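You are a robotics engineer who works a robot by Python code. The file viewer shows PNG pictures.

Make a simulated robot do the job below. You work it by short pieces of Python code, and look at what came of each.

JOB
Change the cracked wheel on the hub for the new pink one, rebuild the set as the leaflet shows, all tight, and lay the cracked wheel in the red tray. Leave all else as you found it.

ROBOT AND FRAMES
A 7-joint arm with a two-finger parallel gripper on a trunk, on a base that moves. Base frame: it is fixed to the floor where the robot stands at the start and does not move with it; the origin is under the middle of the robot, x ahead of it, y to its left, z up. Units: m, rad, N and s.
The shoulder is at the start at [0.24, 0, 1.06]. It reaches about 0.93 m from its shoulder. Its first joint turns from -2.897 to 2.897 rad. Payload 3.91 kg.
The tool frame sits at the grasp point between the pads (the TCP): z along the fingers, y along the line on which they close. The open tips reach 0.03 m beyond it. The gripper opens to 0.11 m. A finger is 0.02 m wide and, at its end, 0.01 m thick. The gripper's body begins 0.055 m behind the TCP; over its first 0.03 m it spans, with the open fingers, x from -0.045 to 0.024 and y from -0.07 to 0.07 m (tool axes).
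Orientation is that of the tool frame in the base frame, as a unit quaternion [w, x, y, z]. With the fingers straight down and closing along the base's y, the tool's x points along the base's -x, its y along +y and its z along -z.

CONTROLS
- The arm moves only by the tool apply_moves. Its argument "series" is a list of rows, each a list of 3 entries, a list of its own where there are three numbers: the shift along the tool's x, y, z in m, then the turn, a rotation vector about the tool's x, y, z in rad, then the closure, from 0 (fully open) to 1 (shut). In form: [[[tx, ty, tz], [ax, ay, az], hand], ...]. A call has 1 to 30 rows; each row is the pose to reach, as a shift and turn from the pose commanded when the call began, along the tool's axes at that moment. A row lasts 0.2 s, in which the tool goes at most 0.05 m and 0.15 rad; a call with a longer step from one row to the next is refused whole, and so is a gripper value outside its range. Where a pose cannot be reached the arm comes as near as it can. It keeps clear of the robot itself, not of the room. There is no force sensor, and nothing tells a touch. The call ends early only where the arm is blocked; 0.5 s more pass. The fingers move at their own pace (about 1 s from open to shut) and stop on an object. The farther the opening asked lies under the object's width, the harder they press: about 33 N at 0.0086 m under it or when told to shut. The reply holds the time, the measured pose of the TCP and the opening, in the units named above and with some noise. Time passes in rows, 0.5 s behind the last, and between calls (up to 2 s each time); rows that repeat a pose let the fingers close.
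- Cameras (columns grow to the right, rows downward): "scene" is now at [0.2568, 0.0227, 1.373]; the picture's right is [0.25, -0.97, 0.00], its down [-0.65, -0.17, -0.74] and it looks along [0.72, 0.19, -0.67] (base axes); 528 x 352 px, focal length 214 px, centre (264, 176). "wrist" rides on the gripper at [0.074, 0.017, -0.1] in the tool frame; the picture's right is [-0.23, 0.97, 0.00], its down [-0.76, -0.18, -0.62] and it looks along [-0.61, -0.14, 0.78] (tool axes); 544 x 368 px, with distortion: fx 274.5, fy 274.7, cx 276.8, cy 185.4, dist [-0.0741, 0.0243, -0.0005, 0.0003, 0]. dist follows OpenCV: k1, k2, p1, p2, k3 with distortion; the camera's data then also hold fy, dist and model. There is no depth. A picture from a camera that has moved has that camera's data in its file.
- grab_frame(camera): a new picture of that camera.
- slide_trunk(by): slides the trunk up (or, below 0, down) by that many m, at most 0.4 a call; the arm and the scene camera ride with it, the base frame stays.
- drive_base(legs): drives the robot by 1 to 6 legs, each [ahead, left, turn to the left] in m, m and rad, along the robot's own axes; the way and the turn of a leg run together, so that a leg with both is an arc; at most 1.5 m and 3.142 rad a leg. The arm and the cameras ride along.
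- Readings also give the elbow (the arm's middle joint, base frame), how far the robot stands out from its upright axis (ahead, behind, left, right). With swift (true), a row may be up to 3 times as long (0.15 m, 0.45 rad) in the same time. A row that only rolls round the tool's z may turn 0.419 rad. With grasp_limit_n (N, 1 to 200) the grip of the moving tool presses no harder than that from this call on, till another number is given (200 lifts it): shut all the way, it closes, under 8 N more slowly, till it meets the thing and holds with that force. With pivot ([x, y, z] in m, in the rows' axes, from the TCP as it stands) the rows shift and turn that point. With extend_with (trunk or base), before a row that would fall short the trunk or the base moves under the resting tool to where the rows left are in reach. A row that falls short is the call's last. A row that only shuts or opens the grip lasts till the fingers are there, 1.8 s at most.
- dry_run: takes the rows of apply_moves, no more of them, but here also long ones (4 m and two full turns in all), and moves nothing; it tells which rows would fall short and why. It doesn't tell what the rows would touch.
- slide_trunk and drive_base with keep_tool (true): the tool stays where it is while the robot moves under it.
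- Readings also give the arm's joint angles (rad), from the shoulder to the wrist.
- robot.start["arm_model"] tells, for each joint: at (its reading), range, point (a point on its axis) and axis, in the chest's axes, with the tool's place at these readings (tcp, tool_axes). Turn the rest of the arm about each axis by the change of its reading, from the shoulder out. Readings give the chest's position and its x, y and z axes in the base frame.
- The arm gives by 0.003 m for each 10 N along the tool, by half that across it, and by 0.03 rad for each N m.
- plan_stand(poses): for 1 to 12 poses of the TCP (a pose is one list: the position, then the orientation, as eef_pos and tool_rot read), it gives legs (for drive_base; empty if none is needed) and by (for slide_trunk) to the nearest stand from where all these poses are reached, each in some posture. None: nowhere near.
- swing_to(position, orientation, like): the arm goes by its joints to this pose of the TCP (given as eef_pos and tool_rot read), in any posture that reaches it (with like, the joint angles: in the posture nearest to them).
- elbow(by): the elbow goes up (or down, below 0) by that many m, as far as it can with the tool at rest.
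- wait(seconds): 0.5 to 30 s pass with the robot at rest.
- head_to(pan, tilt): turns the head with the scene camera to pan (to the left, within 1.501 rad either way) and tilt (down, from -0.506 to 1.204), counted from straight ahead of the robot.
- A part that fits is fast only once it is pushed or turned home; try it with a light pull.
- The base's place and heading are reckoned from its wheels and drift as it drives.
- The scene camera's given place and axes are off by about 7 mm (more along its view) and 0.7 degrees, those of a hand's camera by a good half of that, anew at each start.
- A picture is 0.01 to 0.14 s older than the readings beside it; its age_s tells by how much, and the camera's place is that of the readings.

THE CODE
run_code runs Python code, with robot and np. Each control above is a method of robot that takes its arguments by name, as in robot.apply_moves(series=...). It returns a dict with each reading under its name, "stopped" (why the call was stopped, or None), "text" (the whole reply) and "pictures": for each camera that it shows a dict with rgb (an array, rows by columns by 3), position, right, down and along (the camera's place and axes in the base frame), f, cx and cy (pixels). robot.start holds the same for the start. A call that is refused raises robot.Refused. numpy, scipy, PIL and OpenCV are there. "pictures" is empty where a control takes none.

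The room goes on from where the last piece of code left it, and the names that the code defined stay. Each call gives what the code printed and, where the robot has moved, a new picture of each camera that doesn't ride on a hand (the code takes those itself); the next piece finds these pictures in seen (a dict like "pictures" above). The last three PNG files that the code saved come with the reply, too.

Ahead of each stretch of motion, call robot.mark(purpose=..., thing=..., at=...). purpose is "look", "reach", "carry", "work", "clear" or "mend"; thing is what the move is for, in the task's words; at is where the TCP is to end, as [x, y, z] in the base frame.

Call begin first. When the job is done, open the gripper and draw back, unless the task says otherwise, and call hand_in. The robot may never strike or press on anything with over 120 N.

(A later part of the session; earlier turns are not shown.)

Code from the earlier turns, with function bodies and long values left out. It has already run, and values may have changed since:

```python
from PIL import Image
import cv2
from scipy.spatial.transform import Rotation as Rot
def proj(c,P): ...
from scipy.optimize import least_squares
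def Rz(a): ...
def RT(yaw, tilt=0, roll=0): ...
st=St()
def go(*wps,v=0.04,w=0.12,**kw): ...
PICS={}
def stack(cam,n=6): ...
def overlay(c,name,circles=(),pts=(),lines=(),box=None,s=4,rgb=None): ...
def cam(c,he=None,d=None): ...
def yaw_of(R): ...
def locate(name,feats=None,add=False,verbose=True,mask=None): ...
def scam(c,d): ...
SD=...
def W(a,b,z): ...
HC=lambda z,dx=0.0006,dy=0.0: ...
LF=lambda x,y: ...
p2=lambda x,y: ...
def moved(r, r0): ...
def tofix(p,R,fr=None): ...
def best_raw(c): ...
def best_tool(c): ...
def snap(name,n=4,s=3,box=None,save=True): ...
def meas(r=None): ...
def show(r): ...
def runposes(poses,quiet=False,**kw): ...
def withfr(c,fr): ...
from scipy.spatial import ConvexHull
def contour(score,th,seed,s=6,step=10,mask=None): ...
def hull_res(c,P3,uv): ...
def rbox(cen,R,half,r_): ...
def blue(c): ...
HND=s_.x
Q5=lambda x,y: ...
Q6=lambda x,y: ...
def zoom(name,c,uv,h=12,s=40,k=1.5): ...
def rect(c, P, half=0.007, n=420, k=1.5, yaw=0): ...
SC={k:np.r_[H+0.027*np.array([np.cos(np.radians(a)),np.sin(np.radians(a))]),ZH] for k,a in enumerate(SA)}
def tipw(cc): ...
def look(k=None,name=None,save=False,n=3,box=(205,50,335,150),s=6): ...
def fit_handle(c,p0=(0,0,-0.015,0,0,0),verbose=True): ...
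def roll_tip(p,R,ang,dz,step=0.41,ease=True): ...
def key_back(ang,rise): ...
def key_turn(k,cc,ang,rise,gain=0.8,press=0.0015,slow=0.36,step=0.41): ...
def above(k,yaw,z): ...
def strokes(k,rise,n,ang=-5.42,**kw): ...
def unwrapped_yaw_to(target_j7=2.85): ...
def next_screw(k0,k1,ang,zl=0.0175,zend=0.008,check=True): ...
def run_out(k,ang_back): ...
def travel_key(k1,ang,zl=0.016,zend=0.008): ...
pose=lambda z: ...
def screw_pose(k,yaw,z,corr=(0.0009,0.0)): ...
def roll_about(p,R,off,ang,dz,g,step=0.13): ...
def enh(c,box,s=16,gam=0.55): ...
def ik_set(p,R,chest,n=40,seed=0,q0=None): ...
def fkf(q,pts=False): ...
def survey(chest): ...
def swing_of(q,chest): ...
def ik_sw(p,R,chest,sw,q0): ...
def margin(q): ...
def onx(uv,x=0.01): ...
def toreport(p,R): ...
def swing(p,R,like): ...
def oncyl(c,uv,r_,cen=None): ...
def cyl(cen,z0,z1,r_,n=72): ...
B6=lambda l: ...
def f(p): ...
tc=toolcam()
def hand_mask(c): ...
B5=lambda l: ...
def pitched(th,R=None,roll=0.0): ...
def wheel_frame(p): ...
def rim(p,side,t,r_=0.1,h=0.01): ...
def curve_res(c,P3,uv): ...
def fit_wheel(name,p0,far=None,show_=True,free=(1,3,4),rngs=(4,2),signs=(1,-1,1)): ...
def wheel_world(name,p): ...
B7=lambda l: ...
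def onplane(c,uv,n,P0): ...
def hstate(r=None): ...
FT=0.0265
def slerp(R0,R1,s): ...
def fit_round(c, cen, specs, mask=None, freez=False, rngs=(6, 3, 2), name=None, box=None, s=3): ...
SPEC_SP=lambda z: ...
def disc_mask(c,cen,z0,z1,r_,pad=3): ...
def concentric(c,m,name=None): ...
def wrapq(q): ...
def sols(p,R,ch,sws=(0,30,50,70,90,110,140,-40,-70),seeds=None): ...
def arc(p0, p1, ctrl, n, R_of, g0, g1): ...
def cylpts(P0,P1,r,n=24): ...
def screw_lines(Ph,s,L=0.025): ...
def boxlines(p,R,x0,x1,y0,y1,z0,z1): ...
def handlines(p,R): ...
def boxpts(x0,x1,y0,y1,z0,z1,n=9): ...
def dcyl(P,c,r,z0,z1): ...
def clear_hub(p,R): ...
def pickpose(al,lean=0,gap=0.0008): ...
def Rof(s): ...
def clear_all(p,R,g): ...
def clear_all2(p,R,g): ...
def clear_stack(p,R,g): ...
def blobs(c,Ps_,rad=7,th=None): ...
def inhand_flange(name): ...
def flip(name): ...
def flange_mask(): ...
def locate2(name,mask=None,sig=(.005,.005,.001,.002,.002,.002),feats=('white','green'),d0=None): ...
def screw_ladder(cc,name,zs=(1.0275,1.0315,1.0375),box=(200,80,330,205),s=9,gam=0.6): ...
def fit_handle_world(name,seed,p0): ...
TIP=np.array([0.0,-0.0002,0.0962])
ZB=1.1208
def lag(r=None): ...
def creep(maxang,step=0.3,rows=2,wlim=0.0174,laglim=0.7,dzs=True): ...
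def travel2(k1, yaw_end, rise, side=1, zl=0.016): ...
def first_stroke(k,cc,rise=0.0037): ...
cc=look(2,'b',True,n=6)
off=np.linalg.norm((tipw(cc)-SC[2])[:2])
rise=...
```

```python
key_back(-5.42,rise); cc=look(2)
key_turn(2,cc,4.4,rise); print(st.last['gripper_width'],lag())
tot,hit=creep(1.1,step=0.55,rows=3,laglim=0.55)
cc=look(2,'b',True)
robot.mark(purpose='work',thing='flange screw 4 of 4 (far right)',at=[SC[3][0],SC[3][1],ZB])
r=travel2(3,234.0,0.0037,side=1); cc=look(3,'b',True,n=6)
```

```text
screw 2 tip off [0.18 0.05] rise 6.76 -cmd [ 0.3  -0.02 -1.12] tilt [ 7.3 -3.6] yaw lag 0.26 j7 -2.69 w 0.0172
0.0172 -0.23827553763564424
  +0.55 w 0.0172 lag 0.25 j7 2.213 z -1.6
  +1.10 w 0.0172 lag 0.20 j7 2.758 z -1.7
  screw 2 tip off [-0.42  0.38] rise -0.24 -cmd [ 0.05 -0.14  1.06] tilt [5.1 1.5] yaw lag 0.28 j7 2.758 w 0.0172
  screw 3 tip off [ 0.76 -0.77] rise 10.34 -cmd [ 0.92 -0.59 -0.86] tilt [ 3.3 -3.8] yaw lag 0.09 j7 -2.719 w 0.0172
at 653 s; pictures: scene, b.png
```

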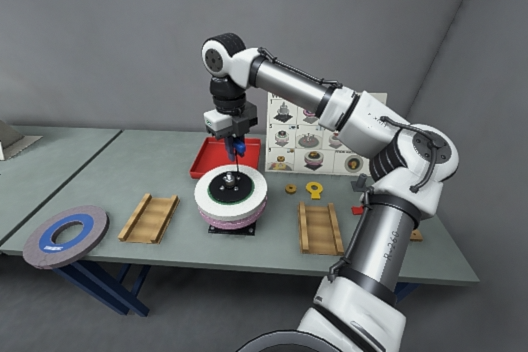

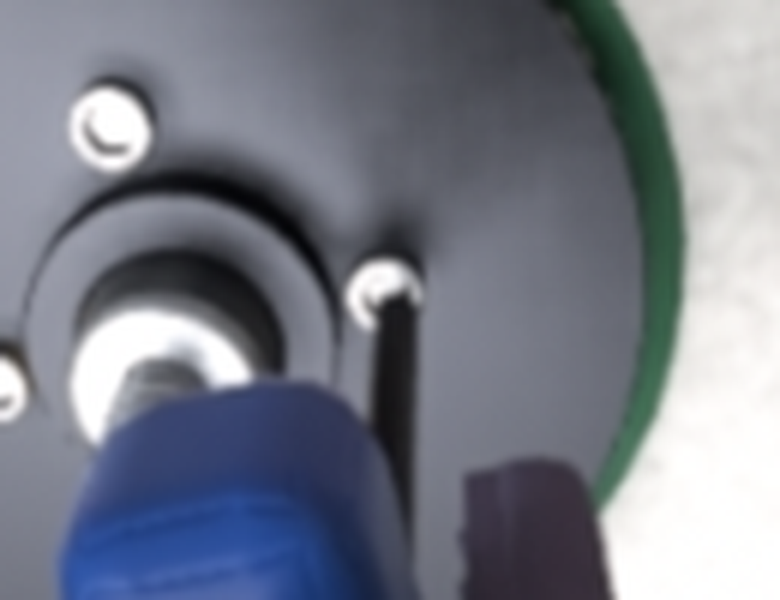

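```python
key_turn(3,cc,5.38,0.0037,gain=1.0,slow=1.1,press=0.0017); cc=look(3,'b',True); rise=cc['tp'][2]-ZB; print(rise)
if 0.0024<rise<0.0034:
    rise,ok=strokes(3,rise,3,ang=5.42); print(rise,ok)
```

```text
screw 3 tip off [-0.24  0.46] rise 3.05 -cmd [ 0.17 -0.29  1.2 ] tilt [ 8.7 -2.1] yaw lag 0.02 j7 2.618 w 0.0172
0.003048597586841506
  screw 3 tip off [-0.1   0.41] rise 10.13 -cmd [ 0.46 -0.22 -0.41] tilt [ 7.1 -3.4] yaw lag 0.15 j7 -2.761 w 0.0172
  screw 3 tip off [-0.34  0.34] rise 2.19 -cmd [-0.2  -0.13  0.8 ] tilt [10.6 -1.7] yaw lag -0.29 j7 2.616 w 0.0172
  screw 3 tip off [0.05 0.15] rise 8.68 -cmd [ 0.85 -0.18 -1.02] tilt [ 3.7 -3.1] yaw lag 0.03 j7 -2.745 w 0.0172
  screw 3 tip off [-0.33  0.26] rise 1.37 -cmd [ 0.07 -0.17  0.83] tilt [ 8.3 -0.8] yaw lag -0.43 j7 2.618 w 0.0172
  screw 3 tip off [-0.13 -0.04] rise 7.58 -cmd [ 0.79 -0.49 -1.29] tilt [ 2.9 -0.6] yaw lag 0.07 j7 -2.747 w 0.0172
  screw 3 tip off [-0.21  0.27] rise 0.44 -cmd [ 0.21 -0.25  0.74] tilt [ 7.  -0.3] yaw lag -0.25 j7 2.616 w 0.0172
0.0004889204178306527 True
at 683 s; pictures: scene, b.png
```

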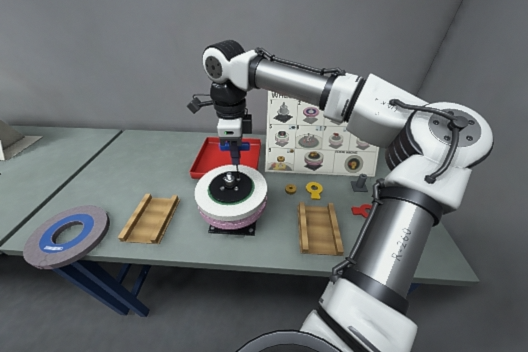

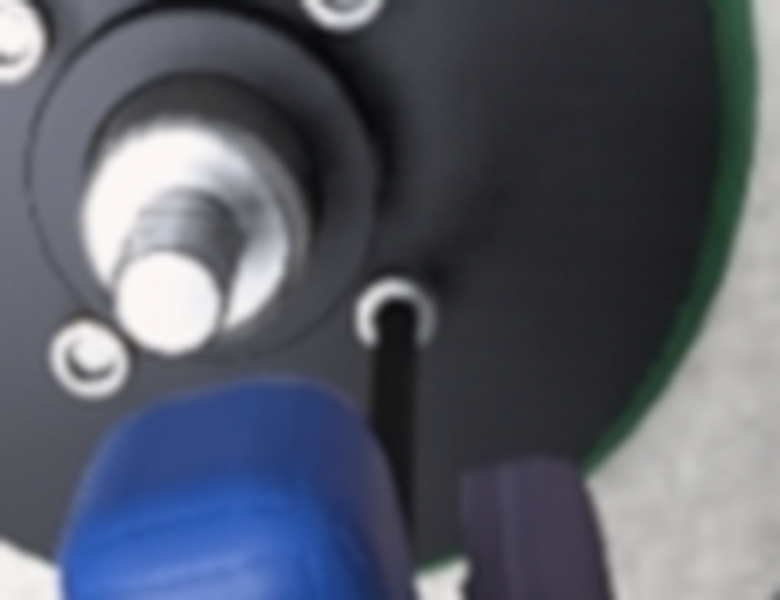

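```python
key_back(-5.42,rise); cc=look(3)
key_turn(3,cc,4.6,rise); print(st.last['gripper_width'],lag())
tot,hit=creep(1.0,step=0.5,rows=3,laglim=0.9)
cc=look(3,'b',True); rise=cc['tp'][2]-ZB
if st.last['gripper_width']<0.0175:
    runposes([(st.p+[0,0,0.001],st.R@Rz(-0.04),1.0)],quiet=True) if False else None
    key_back(-4.37,0.0); cc=look(3)
    key_turn(3,cc,0.36,0.0); print(st.last['gripper_width'],lag())
    tot,hit=creep(2.4,step=0.24,rows=2,wlim=0.0175,laglim=1.5)
    cc=look(3,'b',True)
```

```text
screw 3 tip off [ 0.19 -0.24] rise 7.1 -cmd [ 0.86 -0.92 -0.89] tilt [4.3 1.4] yaw lag 0.22 j7 -2.752 w 0.0172
0.0172 -0.025242682255310456
  +0.50 w 0.0172 lag 0.38 j7 2.290 z -1.1
  +1.00 w 0.0172 lag 0.24 j7 2.789 z -1.2
  screw 3 tip off [-0.26  0.32] rise -0.08 -cmd [ 0.05 -0.42  1.13] tilt [9.6 0.1] yaw lag 0.33 j7 2.789 w 0.0172
  screw 3 tip off [-0.25 -0.31] rise 6.27 -cmd [ 1.04 -0.78 -1.23] tilt [-0.5 -2.7] yaw lag -0.1 j7 -1.531 w 0.0172
0.0172 0.7294201166417622
  +0.24 w 0.0172 lag 0.51 j7 -0.974 z -1.9
  +0.48 w 0.0172 lag 0.72 j7 -0.747 z -1.9
  +0.72 w 0.0172 lag 1.02 j7 -0.503 z -1.9
  +0.96 w 0.0172 lag 0.95 j7 -0.271 z -1.9
  +1.20 w 0.0172 lag 0.81 j7 -0.021 z -2.0
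  +1.44 w 0.0173 lag 1.07 j7 0.208 z -2.0
  +1.68 w 0.0173 lag 1.38 j7 0.447 z -2.0
  +1.92 w 0.0174 lag 1.54 j7 0.677 z -2.1
  screw 3 tip off [-0.42  0.2 ] rise -0.25 -cmd [ 0.41 -1.19  0.86] tilt [2.3 4.1] yaw lag 1.54 j7 0.677 w 0.0174
at 704 s; pictures: scene, b.png
```

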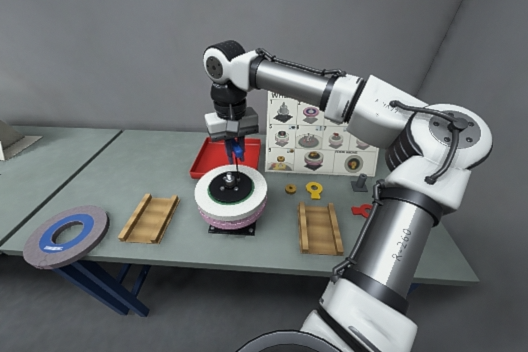

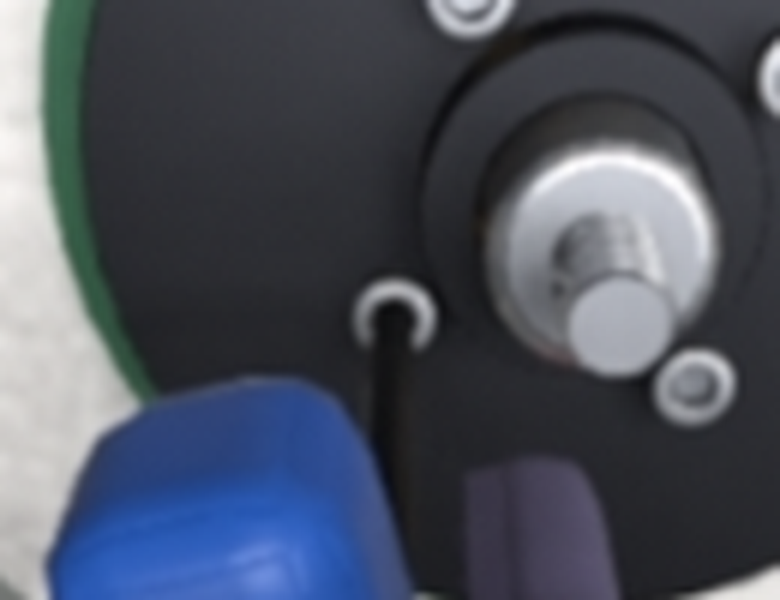

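```python
tot,hit=creep(1.2,step=0.2,rows=2,wlim=0.01765,laglim=2.2,dzs=False)
cc=look(3,'b',True)
```

```text
+0.20 w 0.0196 lag 1.35 j7 0.887 z -2.3
  screw 3 tip off [-0.56 -0.01] rise -0.45 -cmd [ 0.7  -1.05  0.65] tilt [-2.3  0.5] yaw lag 1.34 j7 0.887 w 0.0196
at 705 s; pictures: scene, b.png
```

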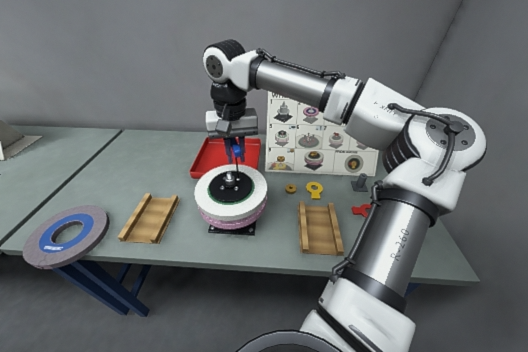

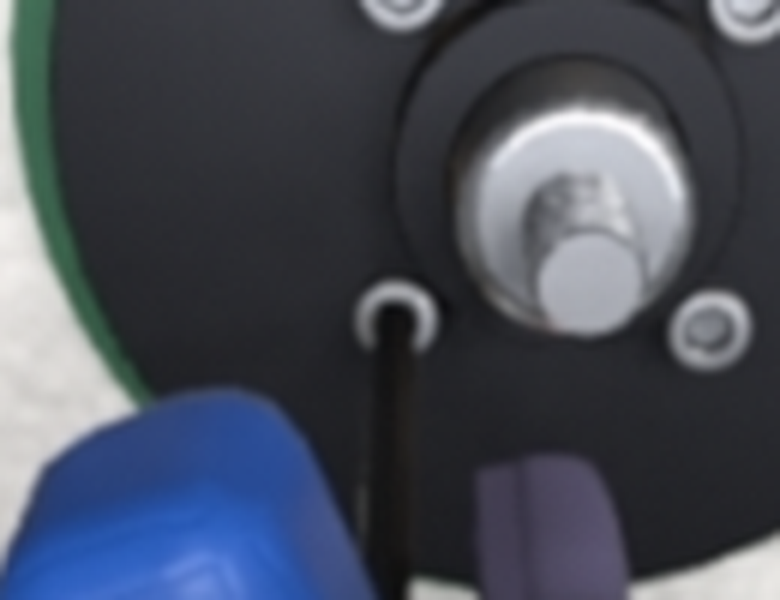

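```python
def relieve(a): return runposes(roll_tip(st.p,st.R,-a,0.0005,step=0.11,ease=False),quiet=True)
relieve(0.17); print(st.last['gripper_width'],lag(),yaw_of(st.R))
robot.mark(purpose='work',thing='tighten flange screw, near left',at=[SC[2][0],SC[2][1],ZB])
travel2(2,115.7,0.0,side=-1); cc=look(2,'b',True,n=6)
t=dict(tc); t['rgb']=PICS['b']['rgb']
overlay(t,'t.png',pts=[TIP],lines=cylpts(TIP*[1,1,0]+[0,0,0.03],TIP,0.0024)[1:],box=(255,85,287,120),s=26)
```

```text
0.017 -0.7245008566251272 33.464771704211934
  screw 2 tip off [ 5.87 -4.53] rise 8.01 -cmd [ 4.56 -3.88  0.51] tilt [ 19.1 -11.9] yaw lag -0.86 j7 -0.492 w 0.0209
at 708 s; pictures: scene, b.png, t.png
```

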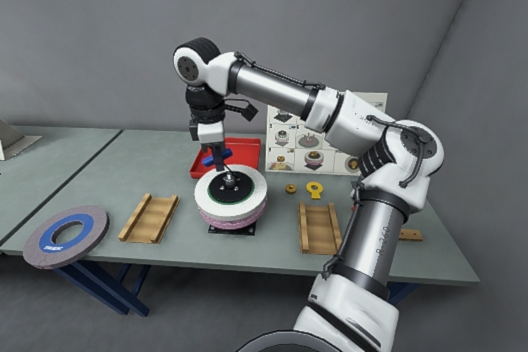

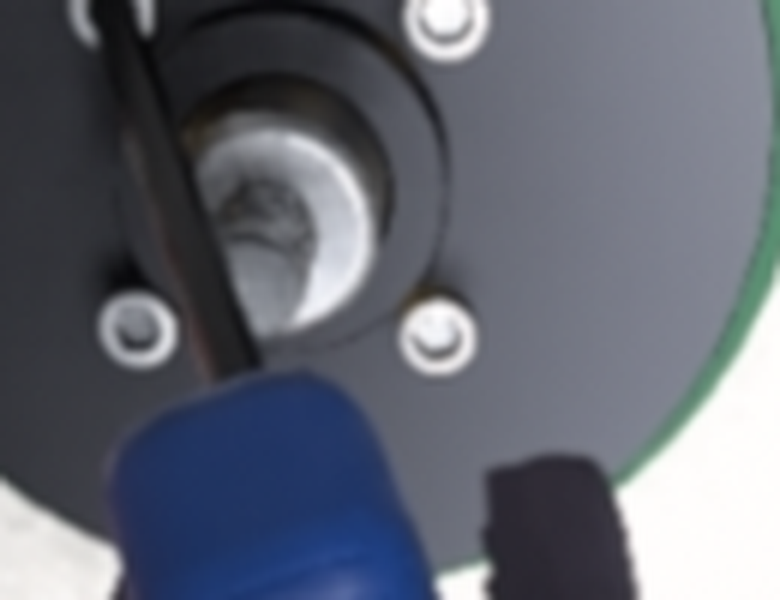

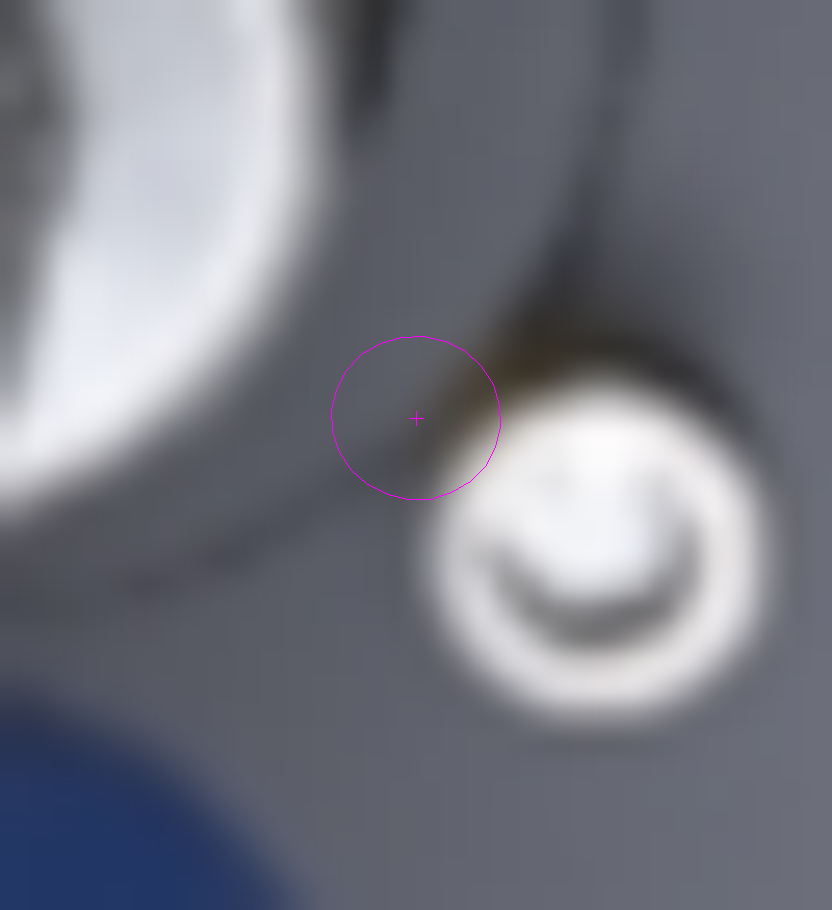

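```python
c=snap('z1',n=12,s=2); cc=locate('z1')
S12=stack('scene',12); sc=scam(S12,SD); u,v=np.round(proj(sc,HC(1.08))[0]).astype(int); print(u,v)
Image.fromarray(enh(S12,(u-45,v-40,u+35,v+35),s=13,gam=0.7)).save('t2.png')
Image.fromarray(enh(c,(180,20,340,240),s=5,gam=0.6)).save('t.png')
print(st.last['text'])
```

```text
z1 tool [0.6929 0.1621 1.1287] -cmd [ 4.51 -3.9   0.45] -H [-18.27  12.1 ] z axis [ 0.0195 -0.0118 -0.9997] yaw 114.84 d [-0.3 -0.2 -0.  -0.1 -0.6 -0. ] [('white', 50), ('green', 64)]
distinct 12
226 166
time: 708.3
eef_pos: [0.6939, 0.1576, 1.1282]
tool_rot: [-0.001, 0.842, -0.539, 0.011]
gripper_width: 0.0209
joint angles: [0.421, 1.841, -1.223, 1.845, 1.913, -1.827, -0.492]
elbow: [0.639, -0.185, 1.2362]
joints allow a turn about the tool's z of: [3.665, -2.443]
trunk travel left (down, up): [-0.641, 0.041]
robot x, y, heading: [0.0684, -0.0712, -0.005]
stands out: [0.683, 0.34, 0.34, 0.34]
chest position: [0.2106, -0.0739, 1.1267]
chest axes: [[1.0, -0.0006, -0.0007], [0.0006, 1.0, 0.0007], [0.0007, -0.0007, 1.0]]
head pan, tilt: [0.257, 0.731]
at 708 s; pictures: z1.png, t2.png, t.png
```

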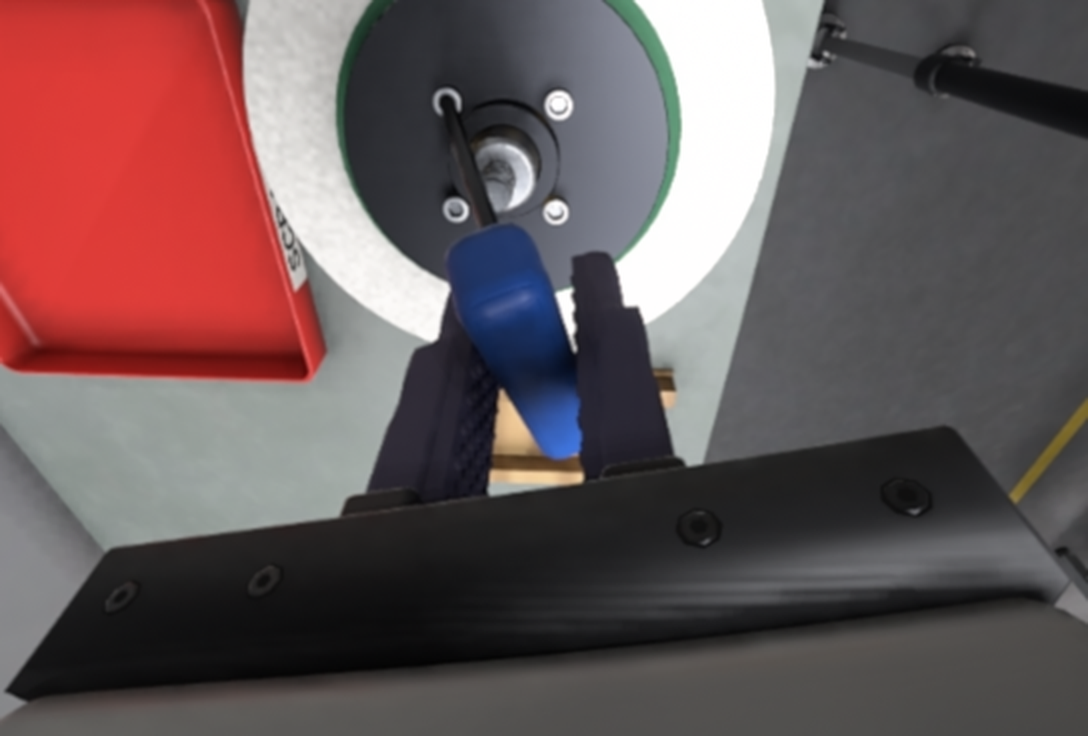

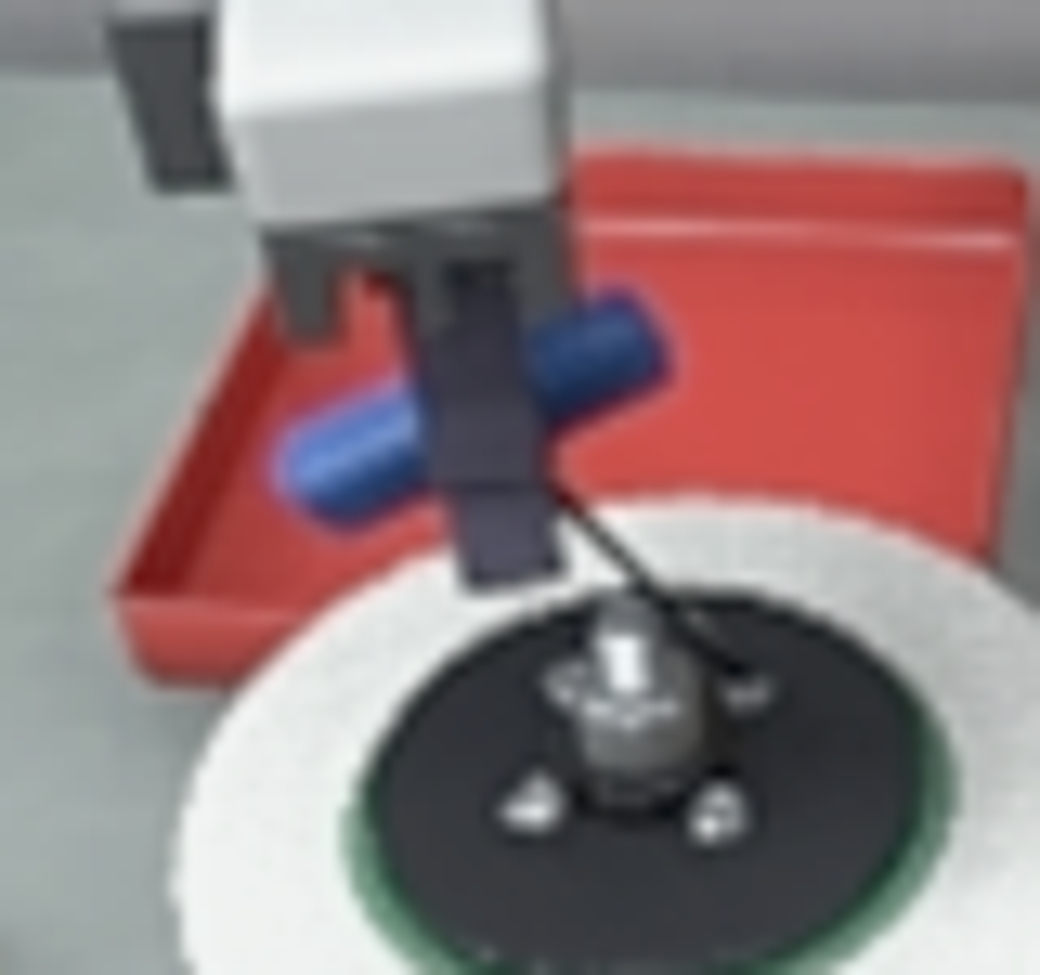

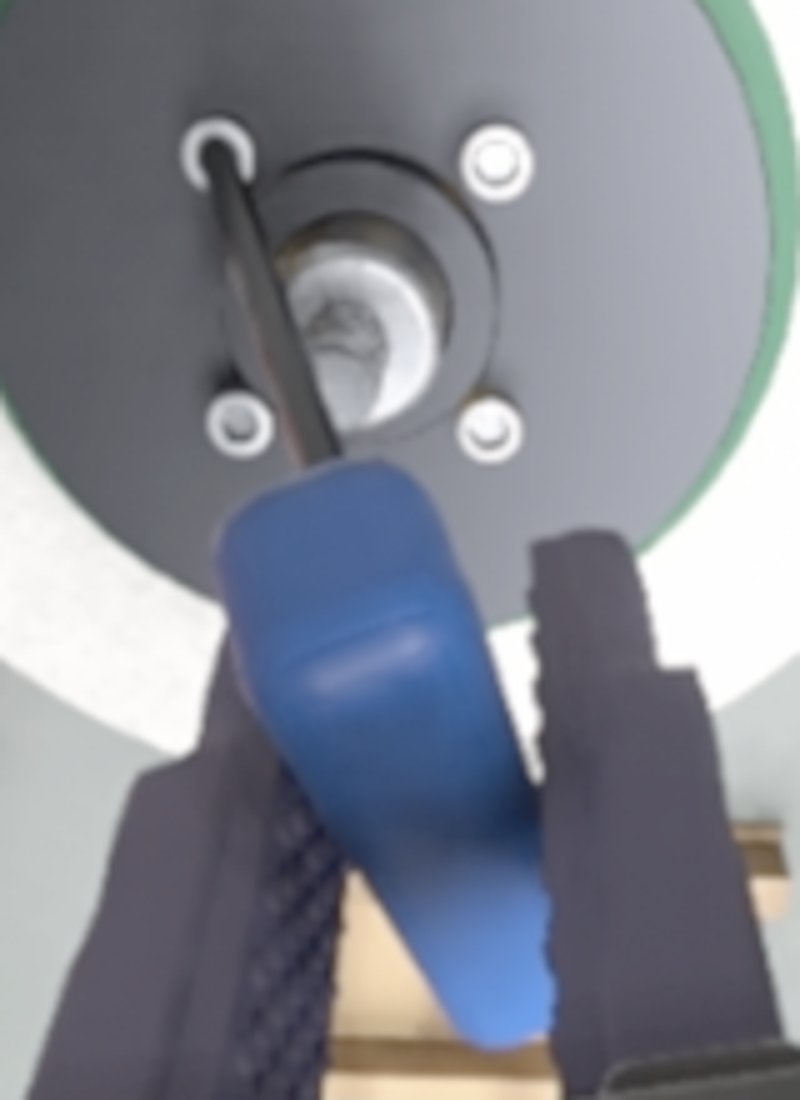

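```python
c=PICS['z1']; cc=cam(c)
uv=contour(blue(c),18,(255,150)); 
keep=~((uv[:,0]>280)&(uv[:,1]>160))&~((uv[:,0]<238)&(uv[:,1]>150)); uvk=uv[keep]
tip0=np.r_[SC[3][:2],1.0255]
def keypose(x):
    Rk=cc['tR']@Rot.from_rotvec(x[:3]).as_matrix(); return tip0-Rk[:,2]*x[3],Rk
def f(x):
    C,Rk=keypose(x); return np.r_[hull_res(cc,rbox(C,Rk,HND[6:9],HND[9]),uvk),(x[3]-0.1148)/0.001]
s_=least_squares(f,[0.22,0.37,0,0.1148],x_scale=1e-2,loss='soft_l1'); C,Rk=keypose(s_.x); print(s_.x,np.std(s_.fun))
print('handle centre in tool',cc['tR'].T@(C-cc['tp']),'key axis',Rk[:,2],'handle axis in tool',cc['tR'].T@Rk[:,0], 'world',Rk[:,0])
q=proj(cc,rbox(C,Rk,HND[6:9],HND[9])); hull=ConvexHull(q); P3=rbox(C,Rk,HND[6:9],HND[9])[np.r_[hull.vertices,hull.vertices[0]]]
overlay(cc,'t.png',lines=[P3,np.array([tip0,C])],box=(180,20,340,240),s=5)
overlay(sc,'t2.png',lines=[np.array([tip0,C]),np.array([C-0.038*Rk[:,0],C+0.038*Rk[:,0]])],pts=[cc['tp']],box=(u-45,v-40,u+35,v+35),s=13)
```

```text
[ 0.2155  0.3845 -0.043   0.1146] 0.7703800166176465
handle centre in tool [-0.0024  0.0006  0.0007] key axis [ 0.3686 -0.253  -0.8945] handle axis in tool [ 0.9264 -0.0009 -0.3766] world [ 0.3826 -0.8357  0.394 ]
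at 708 s; pictures: t.png, t2.png
```

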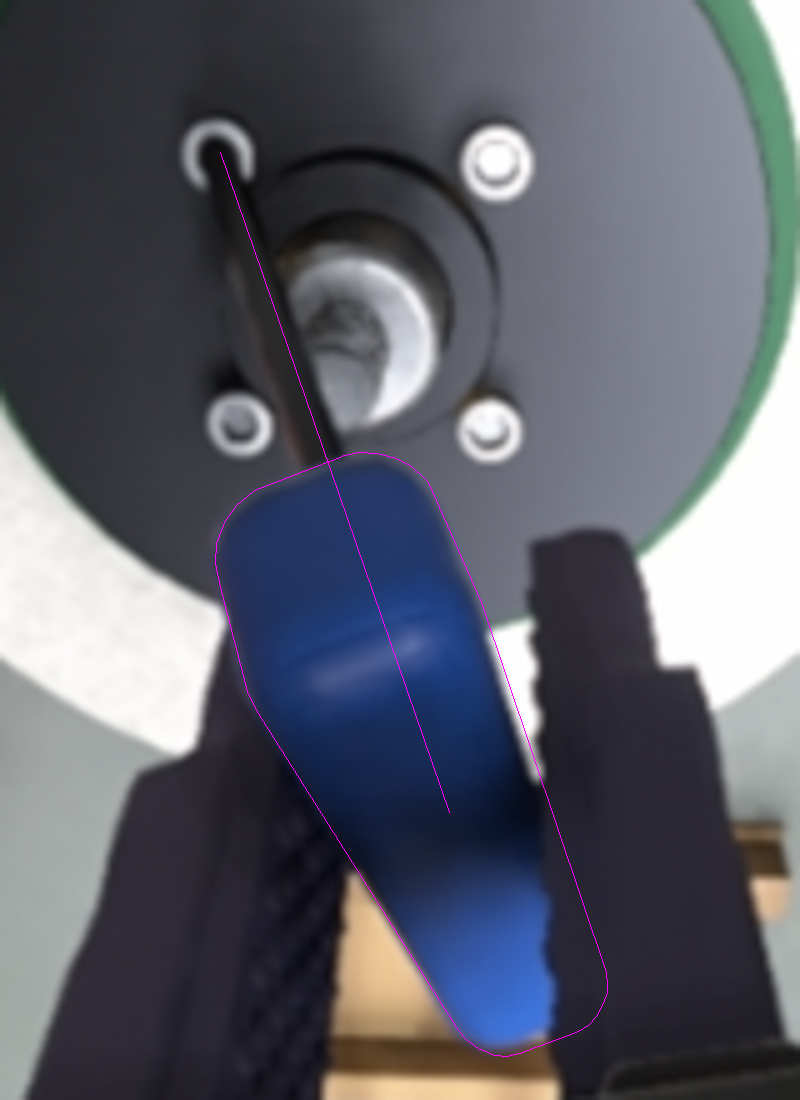

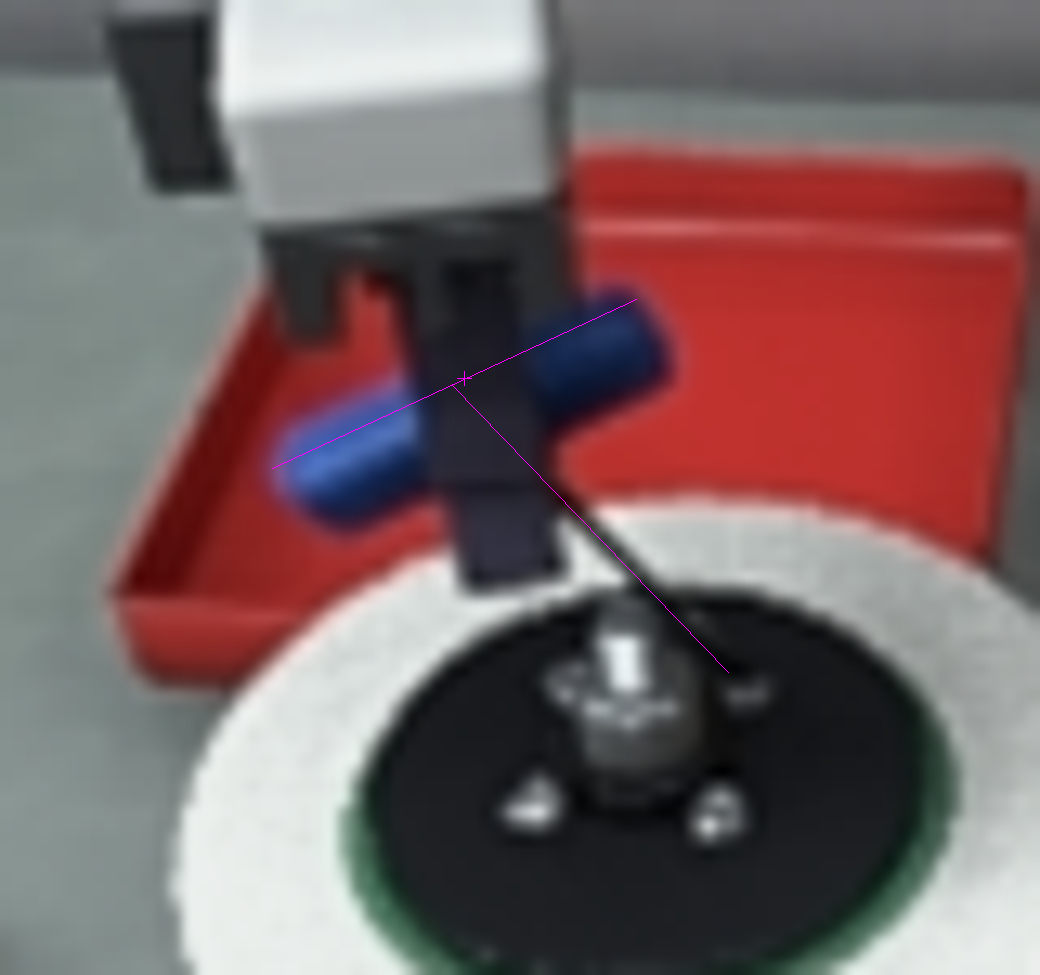

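```python
robot.mark(purpose='mend',thing='T-handle key, stuck in the far right screw',at=[SC[3][0],SC[3][1],1.14])
ax=np.cross(Rk[:,2],[0,0,-1.]); th=np.arcsin(np.linalg.norm(ax)); ax/=np.linalg.norm(ax)
hin=np.array([-0.0024,0.0,0.0007]); Lk=0.1146
ps=[]
for s in [0.08,0.2,0.33,0.46,0.59,0.72,0.84,0.94,1.0]:
    Rk2=Rot.from_rotvec(ax*th*s).as_matrix()@Rk; C2=tip0-Rk2[:,2]*(Lk-0.0012)
    yw=np.degrees(np.arctan2(-Rk2[1,0],-Rk2[0,0])); R=RT(yw)
    ps.append((C2-R@hin,R,1.0)); print(np.round(ps[-1][0],4),round(yw,1))
r=runposes(ps)
c=snap('z2',n=10,s=2); cc=locate('z2')
```

```text
[0.6959 0.1594 1.1294] 115.0
[0.7008 0.1561 1.1319] 115.6
[0.7061 0.1525 1.1342] 116.2
[0.7115 0.1487 1.1361] 116.6
[0.717  0.145  1.1376] 116.9
[0.7226 0.1412 1.1386] 117.1
[0.7278 0.1376 1.1393] 117.3
[0.7321 0.1346 1.1396] 117.3
[0.7347 0.1329 1.1396] 117.3
t 710.4 pos [0.7352 0.1339 1.1391] err_mm [ 0.5  1.  -0.5] rot err [0.015 0.01  0.009] w 0.0173 stop None q [0.483, 1.854, -1.243, 1.737, 1.93, -1.819, -0.707]
z2 tool [0.7344 0.1335 1.1401] -cmd [-0.25  0.63  0.49] -H [ 23.27 -16.5 ] z axis [-0.0108  0.0154 -0.9998] yaw 117.85 d [-0.6 -0.3  0.   0.2 -0.1  0. ] [('white', 62), ('green', 85)]
at 710 s; pictures: scene, z2.png
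```

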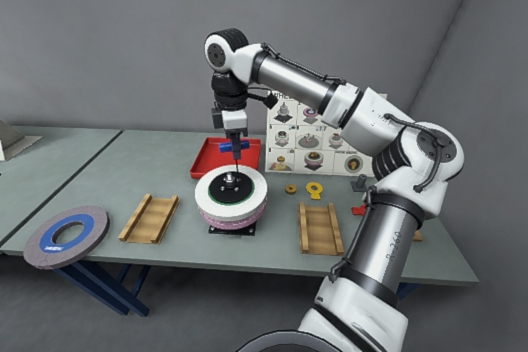

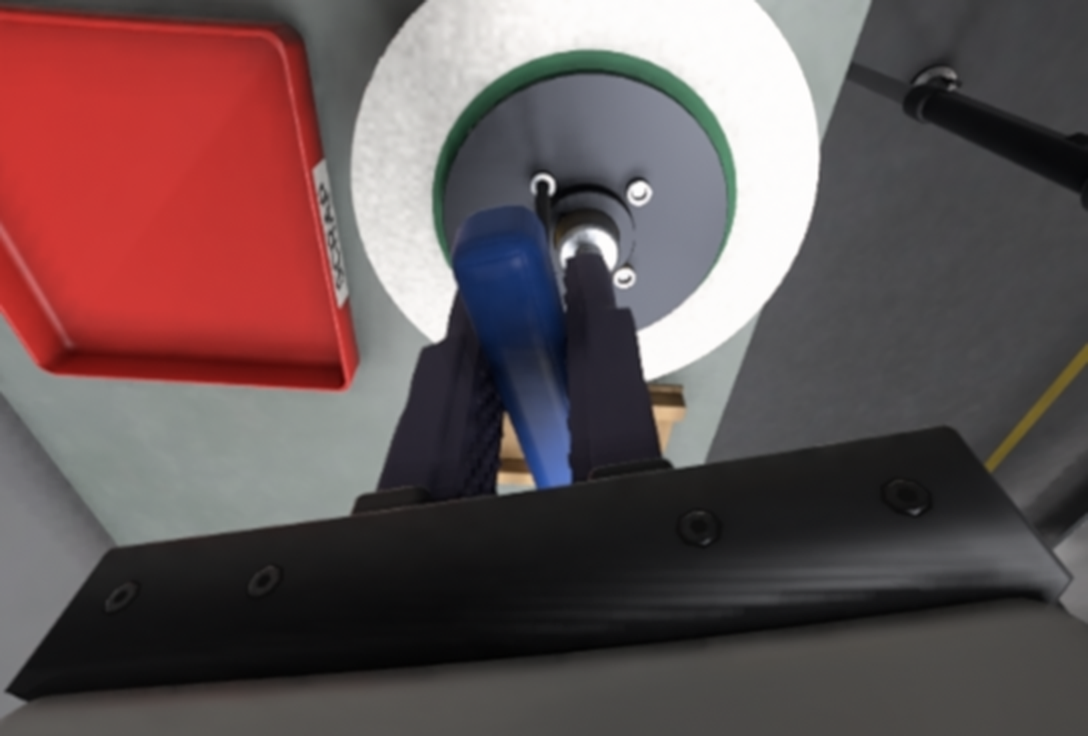

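```python
def fit_key(name,k,x0=(0,0,0,0.1146),seed=(250,140),show_=True):
    c=PICS[name]; cc=cam(c); uv=contour(blue(c),18,seed)
    w=c['w']/2
    fm=np.zeros((368,544),np.uint8); P=[(x,w+y,z) for x in (-.011,.011) for y,z in [(-.0007,FT+.001),(.012,FT+.001),(.025,-.06),(-.0007,-.06)]]
    cv2.fillConvexPoly(fm,cv2.convexHull(proj(tc,P).round().astype(np.int32)),1); fm=cv2.dilate(fm,np.ones((5,5),np.uint8))>0
    keep=~fm[uv[:,1].round().astype(int),uv[:,0].round().astype(int)]&(uv[:,1]<225); uvk=uv[keep]
    t0=np.r_[SC[k][:2],1.0252]
    def kp(x):
        Rk=cc['tR']@Rot.from_rotvec(x[:3]).as_matrix(); return t0-Rk[:,2]*x[3],Rk
    s_=least_squares(lambda x:np.r_[hull_res(cc,rbox(*kp(x),HND[6:9],HND[9]),uvk),(x[3]-0.1146)/0.001],x0,x_scale=1e-2,loss='cauchy',f_scale=0.5); C,Rk=kp(s_.x)
    print(name,s_.x.round(4),np.median(np.abs(s_.fun)).round(2),'handle in tool',(cc['tR'].T@(C-cc['tp'])).round(4),'tip in tool',(cc['tR'].T@(t0-cc['tp'])).round(4),'axis',Rk[:,2].round(4))
    if show_:
        B=rbox(C,Rk,HND[6:9],HND[9]); h=ConvexHull(proj(cc,B)); overlay(cc,'t.png',lines=[B[np.r_[h.vertices,h.vertices[0]]],np.array([t0,C])],box=(200,70,340,250),s=6,rgb=(255*(c['rgb']/255.)**0.6).astype(np.uint8))
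    return s_.x,C,Rk
xk,C,Rk=fit_key('z2',3)
```

```text
z2 [ 0.0133  0.0216 -0.0157  0.1183] 0.23 handle in tool [-0.0021  0.0014 -0.0033] tip in tool [ 0.0004 -0.0002  0.1149] axis [ 0.0111  0.0027 -0.9999]
at 710 s; pictures: t.png
```

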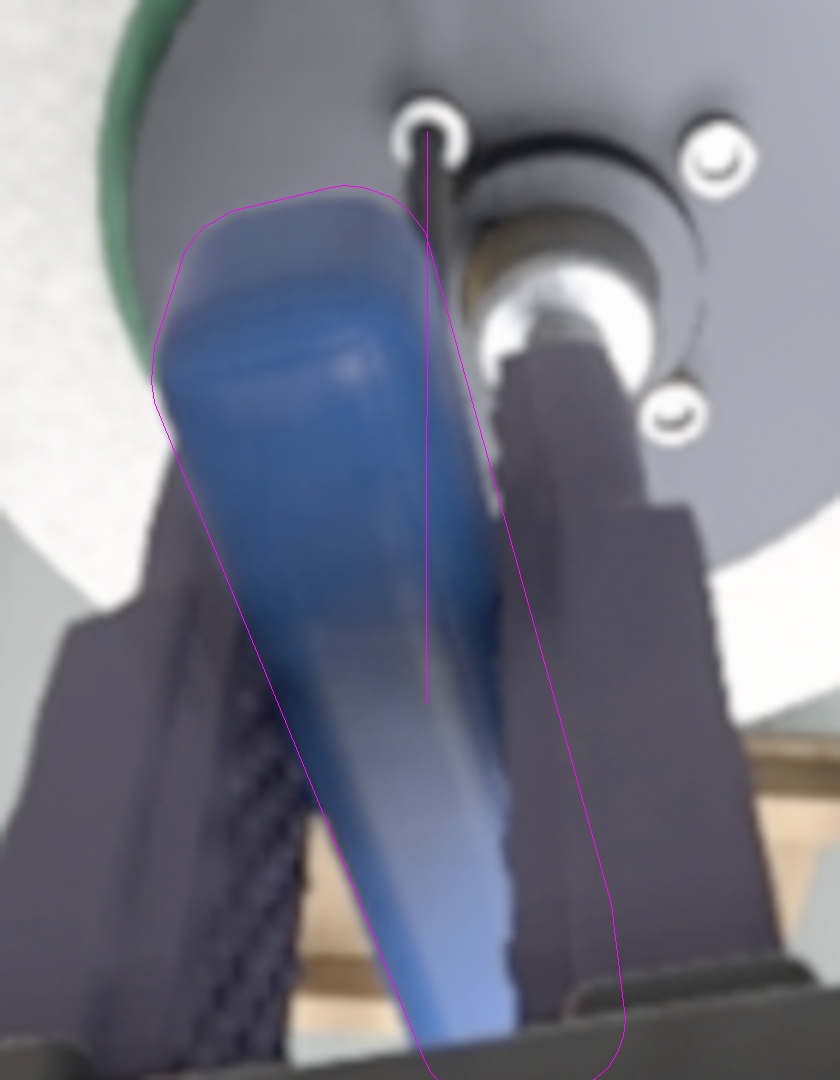

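```python
for k in ['k9','k10','k11','k12','x3','x5','x7','x9','x14','x16','x18','x20','x23','x26','x28','x30','x32','x35','x38','x40','x42','x44']:
    c=PICS[k]; print(k,round(cam(c)['tp'][2],4),round((yaw_of(cam(c)['tR'])-yaw_of(c['cmd'][1])+180)%360-180,2),c['w'],end=' | ')
print()
TIP=np.array([0.0002,-0.0002,0.1149]); ZB=1.1398
R=RT(117.5); r=runposes([(np.r_[(SC[3]-R@TIP)[:2]+[0.0002,-0.0004],ZB-0.0008],R,1.0)]); cc=look(3,'z3')
tot,hit=creep(0.32,step=0.08,rows=1,wlim=0.01745,laglim=1.4,dzs=False)
```

```text
k9 1.1205 0.11 0.0172 | k10 1.1213 0.03 0.0172 | k11 1.1232 -0.42 0.0179 | k12 1.133 0.41 0.0174 | x3 1.1282 0.11 0.0172 | x5 1.1289 0.04 0.0172 | x7 1.13 0.28 0.0172 | x9 1.131 0.03 0.0172 | x14 1.1271 0.05 0.0173 | x16 1.1273 0.15 0.0173 | x18 1.1291 0.19 0.0173 | x20 1.1288 0.35 0.0173 | x23 1.1261 -0.0 0.0173 | x26 1.1261 0.27 0.0173 | x28 1.1269 0.05 0.0173 | x30 1.1288 0.18 0.0173 | x32 1.1294 0.14 0.0173 | x35 1.126 0.03 0.0173 | x38 1.1263 -0.02 0.0173 | x40 1.1275 0.1 0.0173 | x42 1.1282 0.12 0.0173 | x44 1.1285 0.2 0.0173 | 
t 711.0 pos [0.7354 0.1356 1.1382] err_mm [ 1.9  0.9 -0.8] rot err [0.01  0.005 0.004] w 0.0171 stop None q [0.48, 1.857, -1.244, 1.74, 1.927, -1.82, -0.702]
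  screw 3 tip off [0.01 0.09] rise 0.19 -cmd [ 0.33 -0.62  0.99] tilt [-4.5  9.6] yaw lag 0.36 j7 -0.702 w 0.0171
  +0.08 w 0.0171 lag 0.24 j7 -0.628 z -2.6
  +0.16 w 0.0171 lag 0.22 j7 -0.552 z -2.6
  +0.24 w 0.0171 lag 0.22 j7 -0.475 z -2.6
  +0.32 w 0.0171 lag 1.06 j7 -0.412 z -2.6
at 713 s; pictures: scene
```

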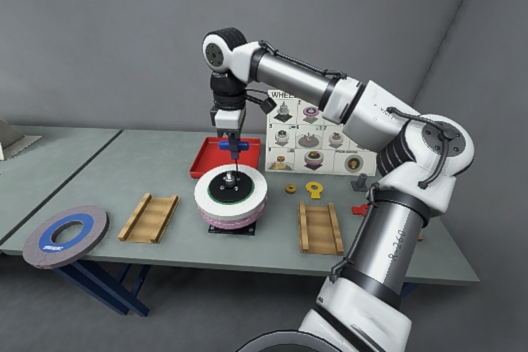

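```python
robot.mark(purpose='work',thing='tighten flange screw, far right',at=[SC[3][0],SC[3][1],ZB])
tot,hit=creep(1.3,step=0.16,rows=2,wlim=0.01725,laglim=1.7,dzs=False)
cc=look(3,'b',True)
```

```text
+0.16 w 0.0171 lag 0.97 j7 -0.258 z -2.0
  +0.32 w 0.0174 lag 0.89 j7 -0.101 z -2.0
  screw 3 tip off [-0.23 -1.07] rise -1.42 -cmd [-0.33 -1.27 -0.62] tilt [-0.9  5.1] yaw lag 0.88 j7 -0.101 w 0.0174
at 715 s; pictures: scene, b.png
```

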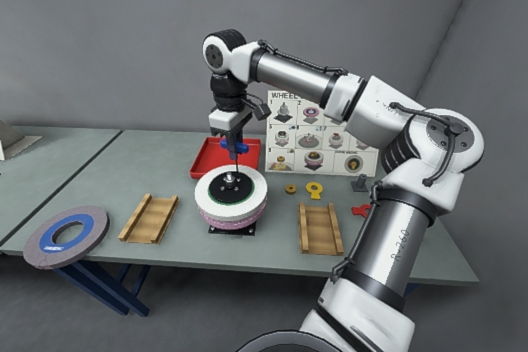

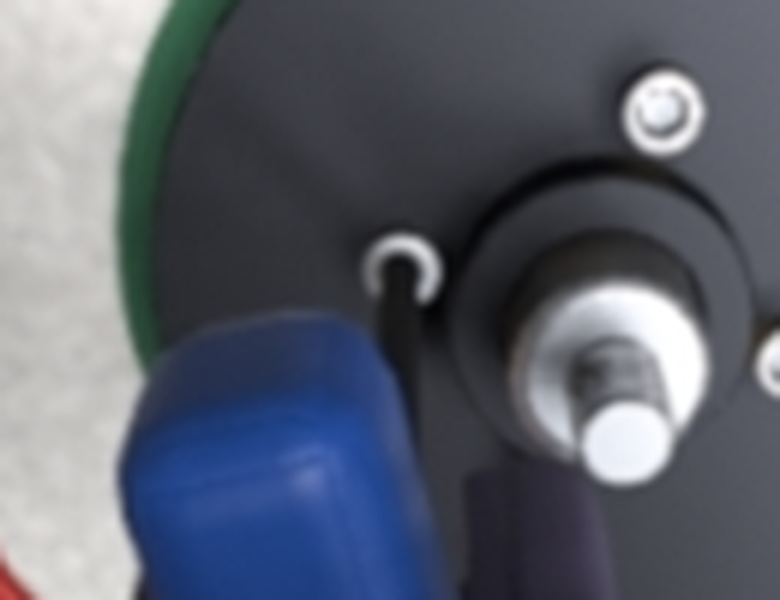

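```python
c=snap('z4',n=12,save=False); cc=locate('z4')
ims=[enh(PICS[k],(215,75,305,200),s=6,gam=0.6) for k in ('z2','z3','z4')]
Image.fromarray(np.hstack(ims)).save('t.png')
S13=stack('scene',12); u,v=np.round(proj(scam(S13,SD),HC(1.08))[0]).astype(int)
Image.fromarray(enh(S13,(u-35,v-40,u+45,v+35),s=12,gam=0.7)).save('t2.png')
```

```text
z4 tool [0.7333 0.1336 1.1384] -cmd [-0.35 -1.26 -0.63] -H [ 22.11 -16.43] z axis [-0.0008  0.0051 -1.    ] yaw 81.71 d [-0.8 -0.6  0.7  0.1  0.3  0. ] [('white', 60), ('green', 84)]
distinct 12
at 715 s; pictures: t.png, t2.png
```

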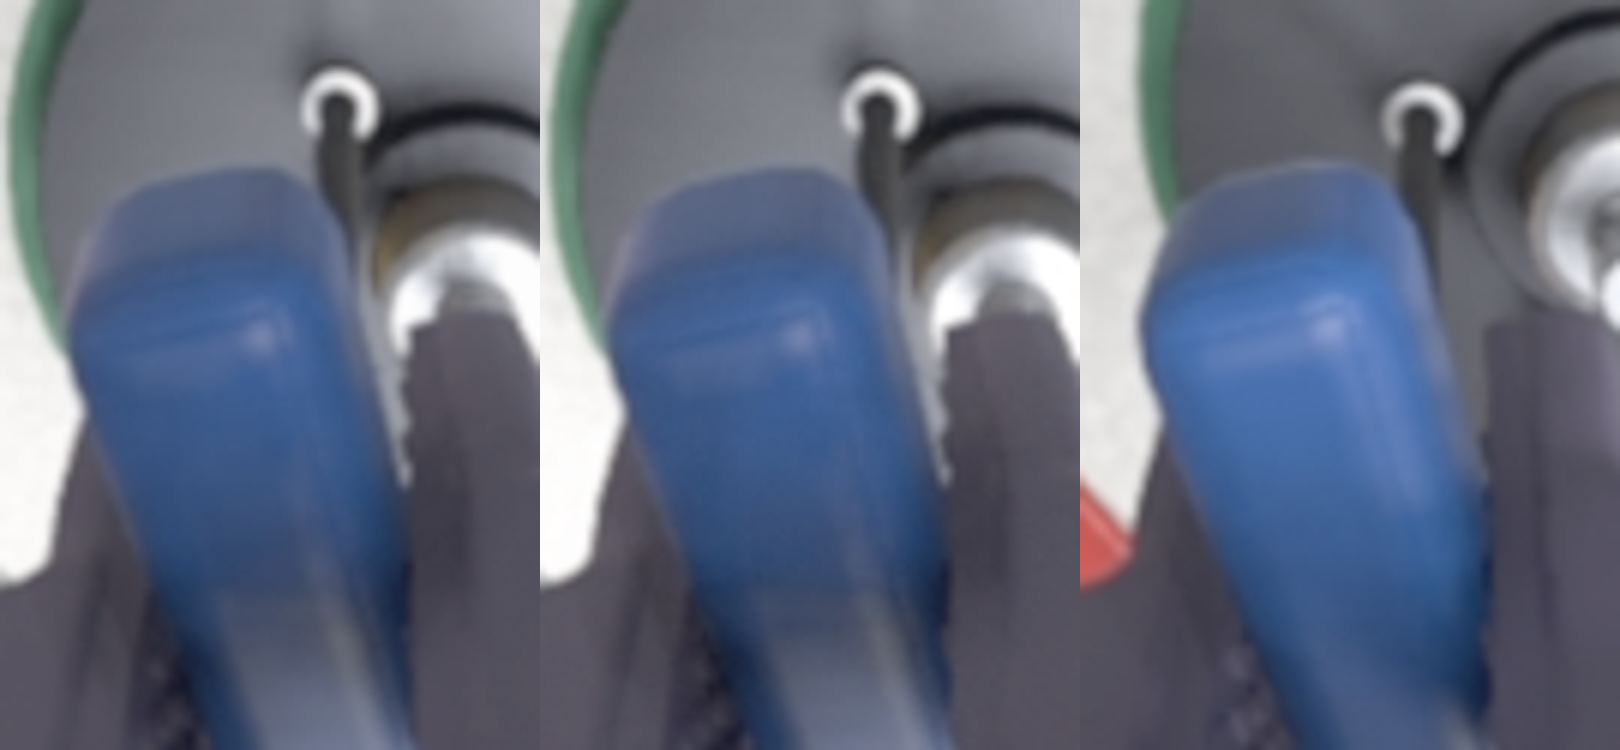

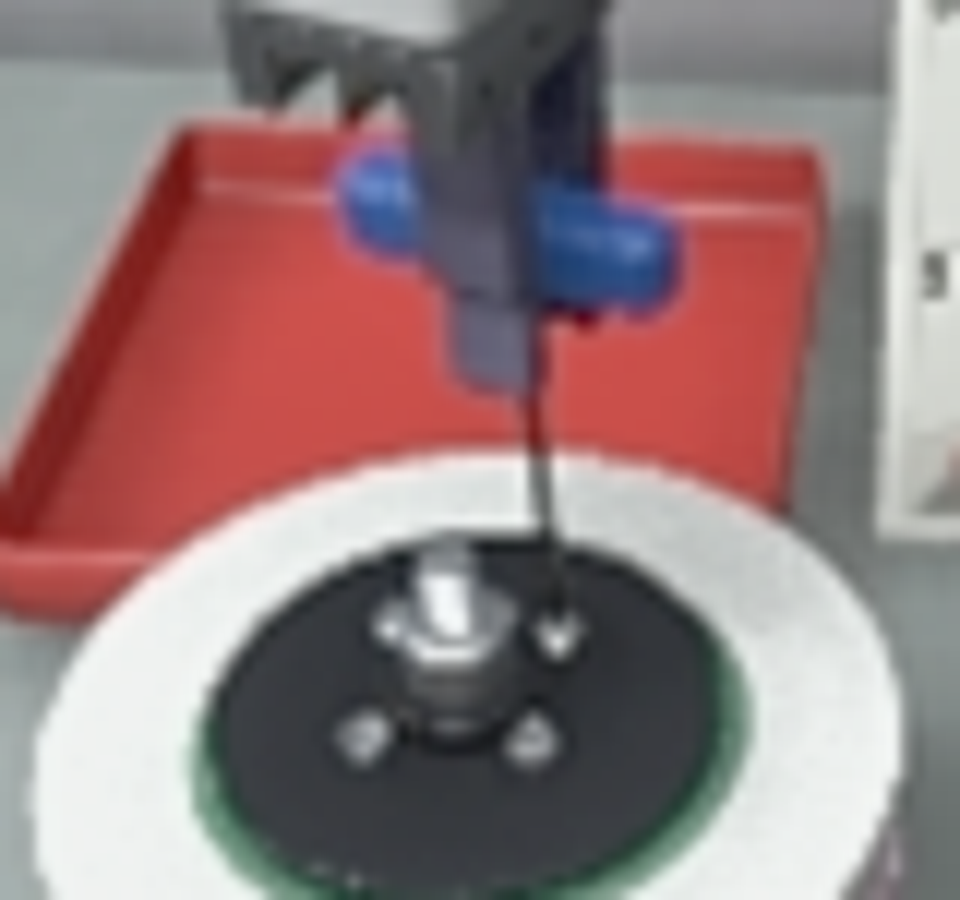

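```python
robot.mark(purpose='mend',thing='T-handle key, slipped in the fingers',at=[SC[3][0],SC[3][1],1.121])
R=st.R@Rz(-0.05); p=np.r_[SC[3][:2]+[0.0002,0.0],1.1378]
r=runposes([(p,R,1.0),(p,R,1.0),(p,R,1.0)],grasp_limit_n=6)
r=go((p-[0,0,0.009],R,1.0,0.003))
c=snap('z5',n=6,save=False); cc=locate('z5')
Image.fromarray(np.hstack([enh(PICS[k],(215,75,305,200),s=6,gam=0.6) for k in ('z4','z5')])).save('t.png')
```

```text
t 715.5 pos [0.7355 0.133  1.1377] err_mm [ 1.7 -2.  -0.1] rot err [ 0.     0.006 -0.003] w 0.0178 stop None q [0.501, 1.93, -1.306, 1.74, 1.981, -1.758, -0.134]
t 716.9 pos [0.7341 0.1333 1.1319] err_mm [ 0.3 -1.7  3.1] rot err [-0.001 -0.001  0.002] w 0.0181 stop None q [0.506, 1.934, -1.319, 1.754, 1.977, -1.737, -0.138]
z5 tool [0.7333 0.1332 1.1327] -cmd [-0.53 -1.84  3.94] -H [ 22.1  -16.83] z axis [ 0.0008 -0.0023 -1.    ] yaw 83.94 d [-0.9 -0.4  0.6 -0.3  0.3  0. ] [('white', 61), ('green', 84)]
at 717 s; pictures: scene, t.png
```

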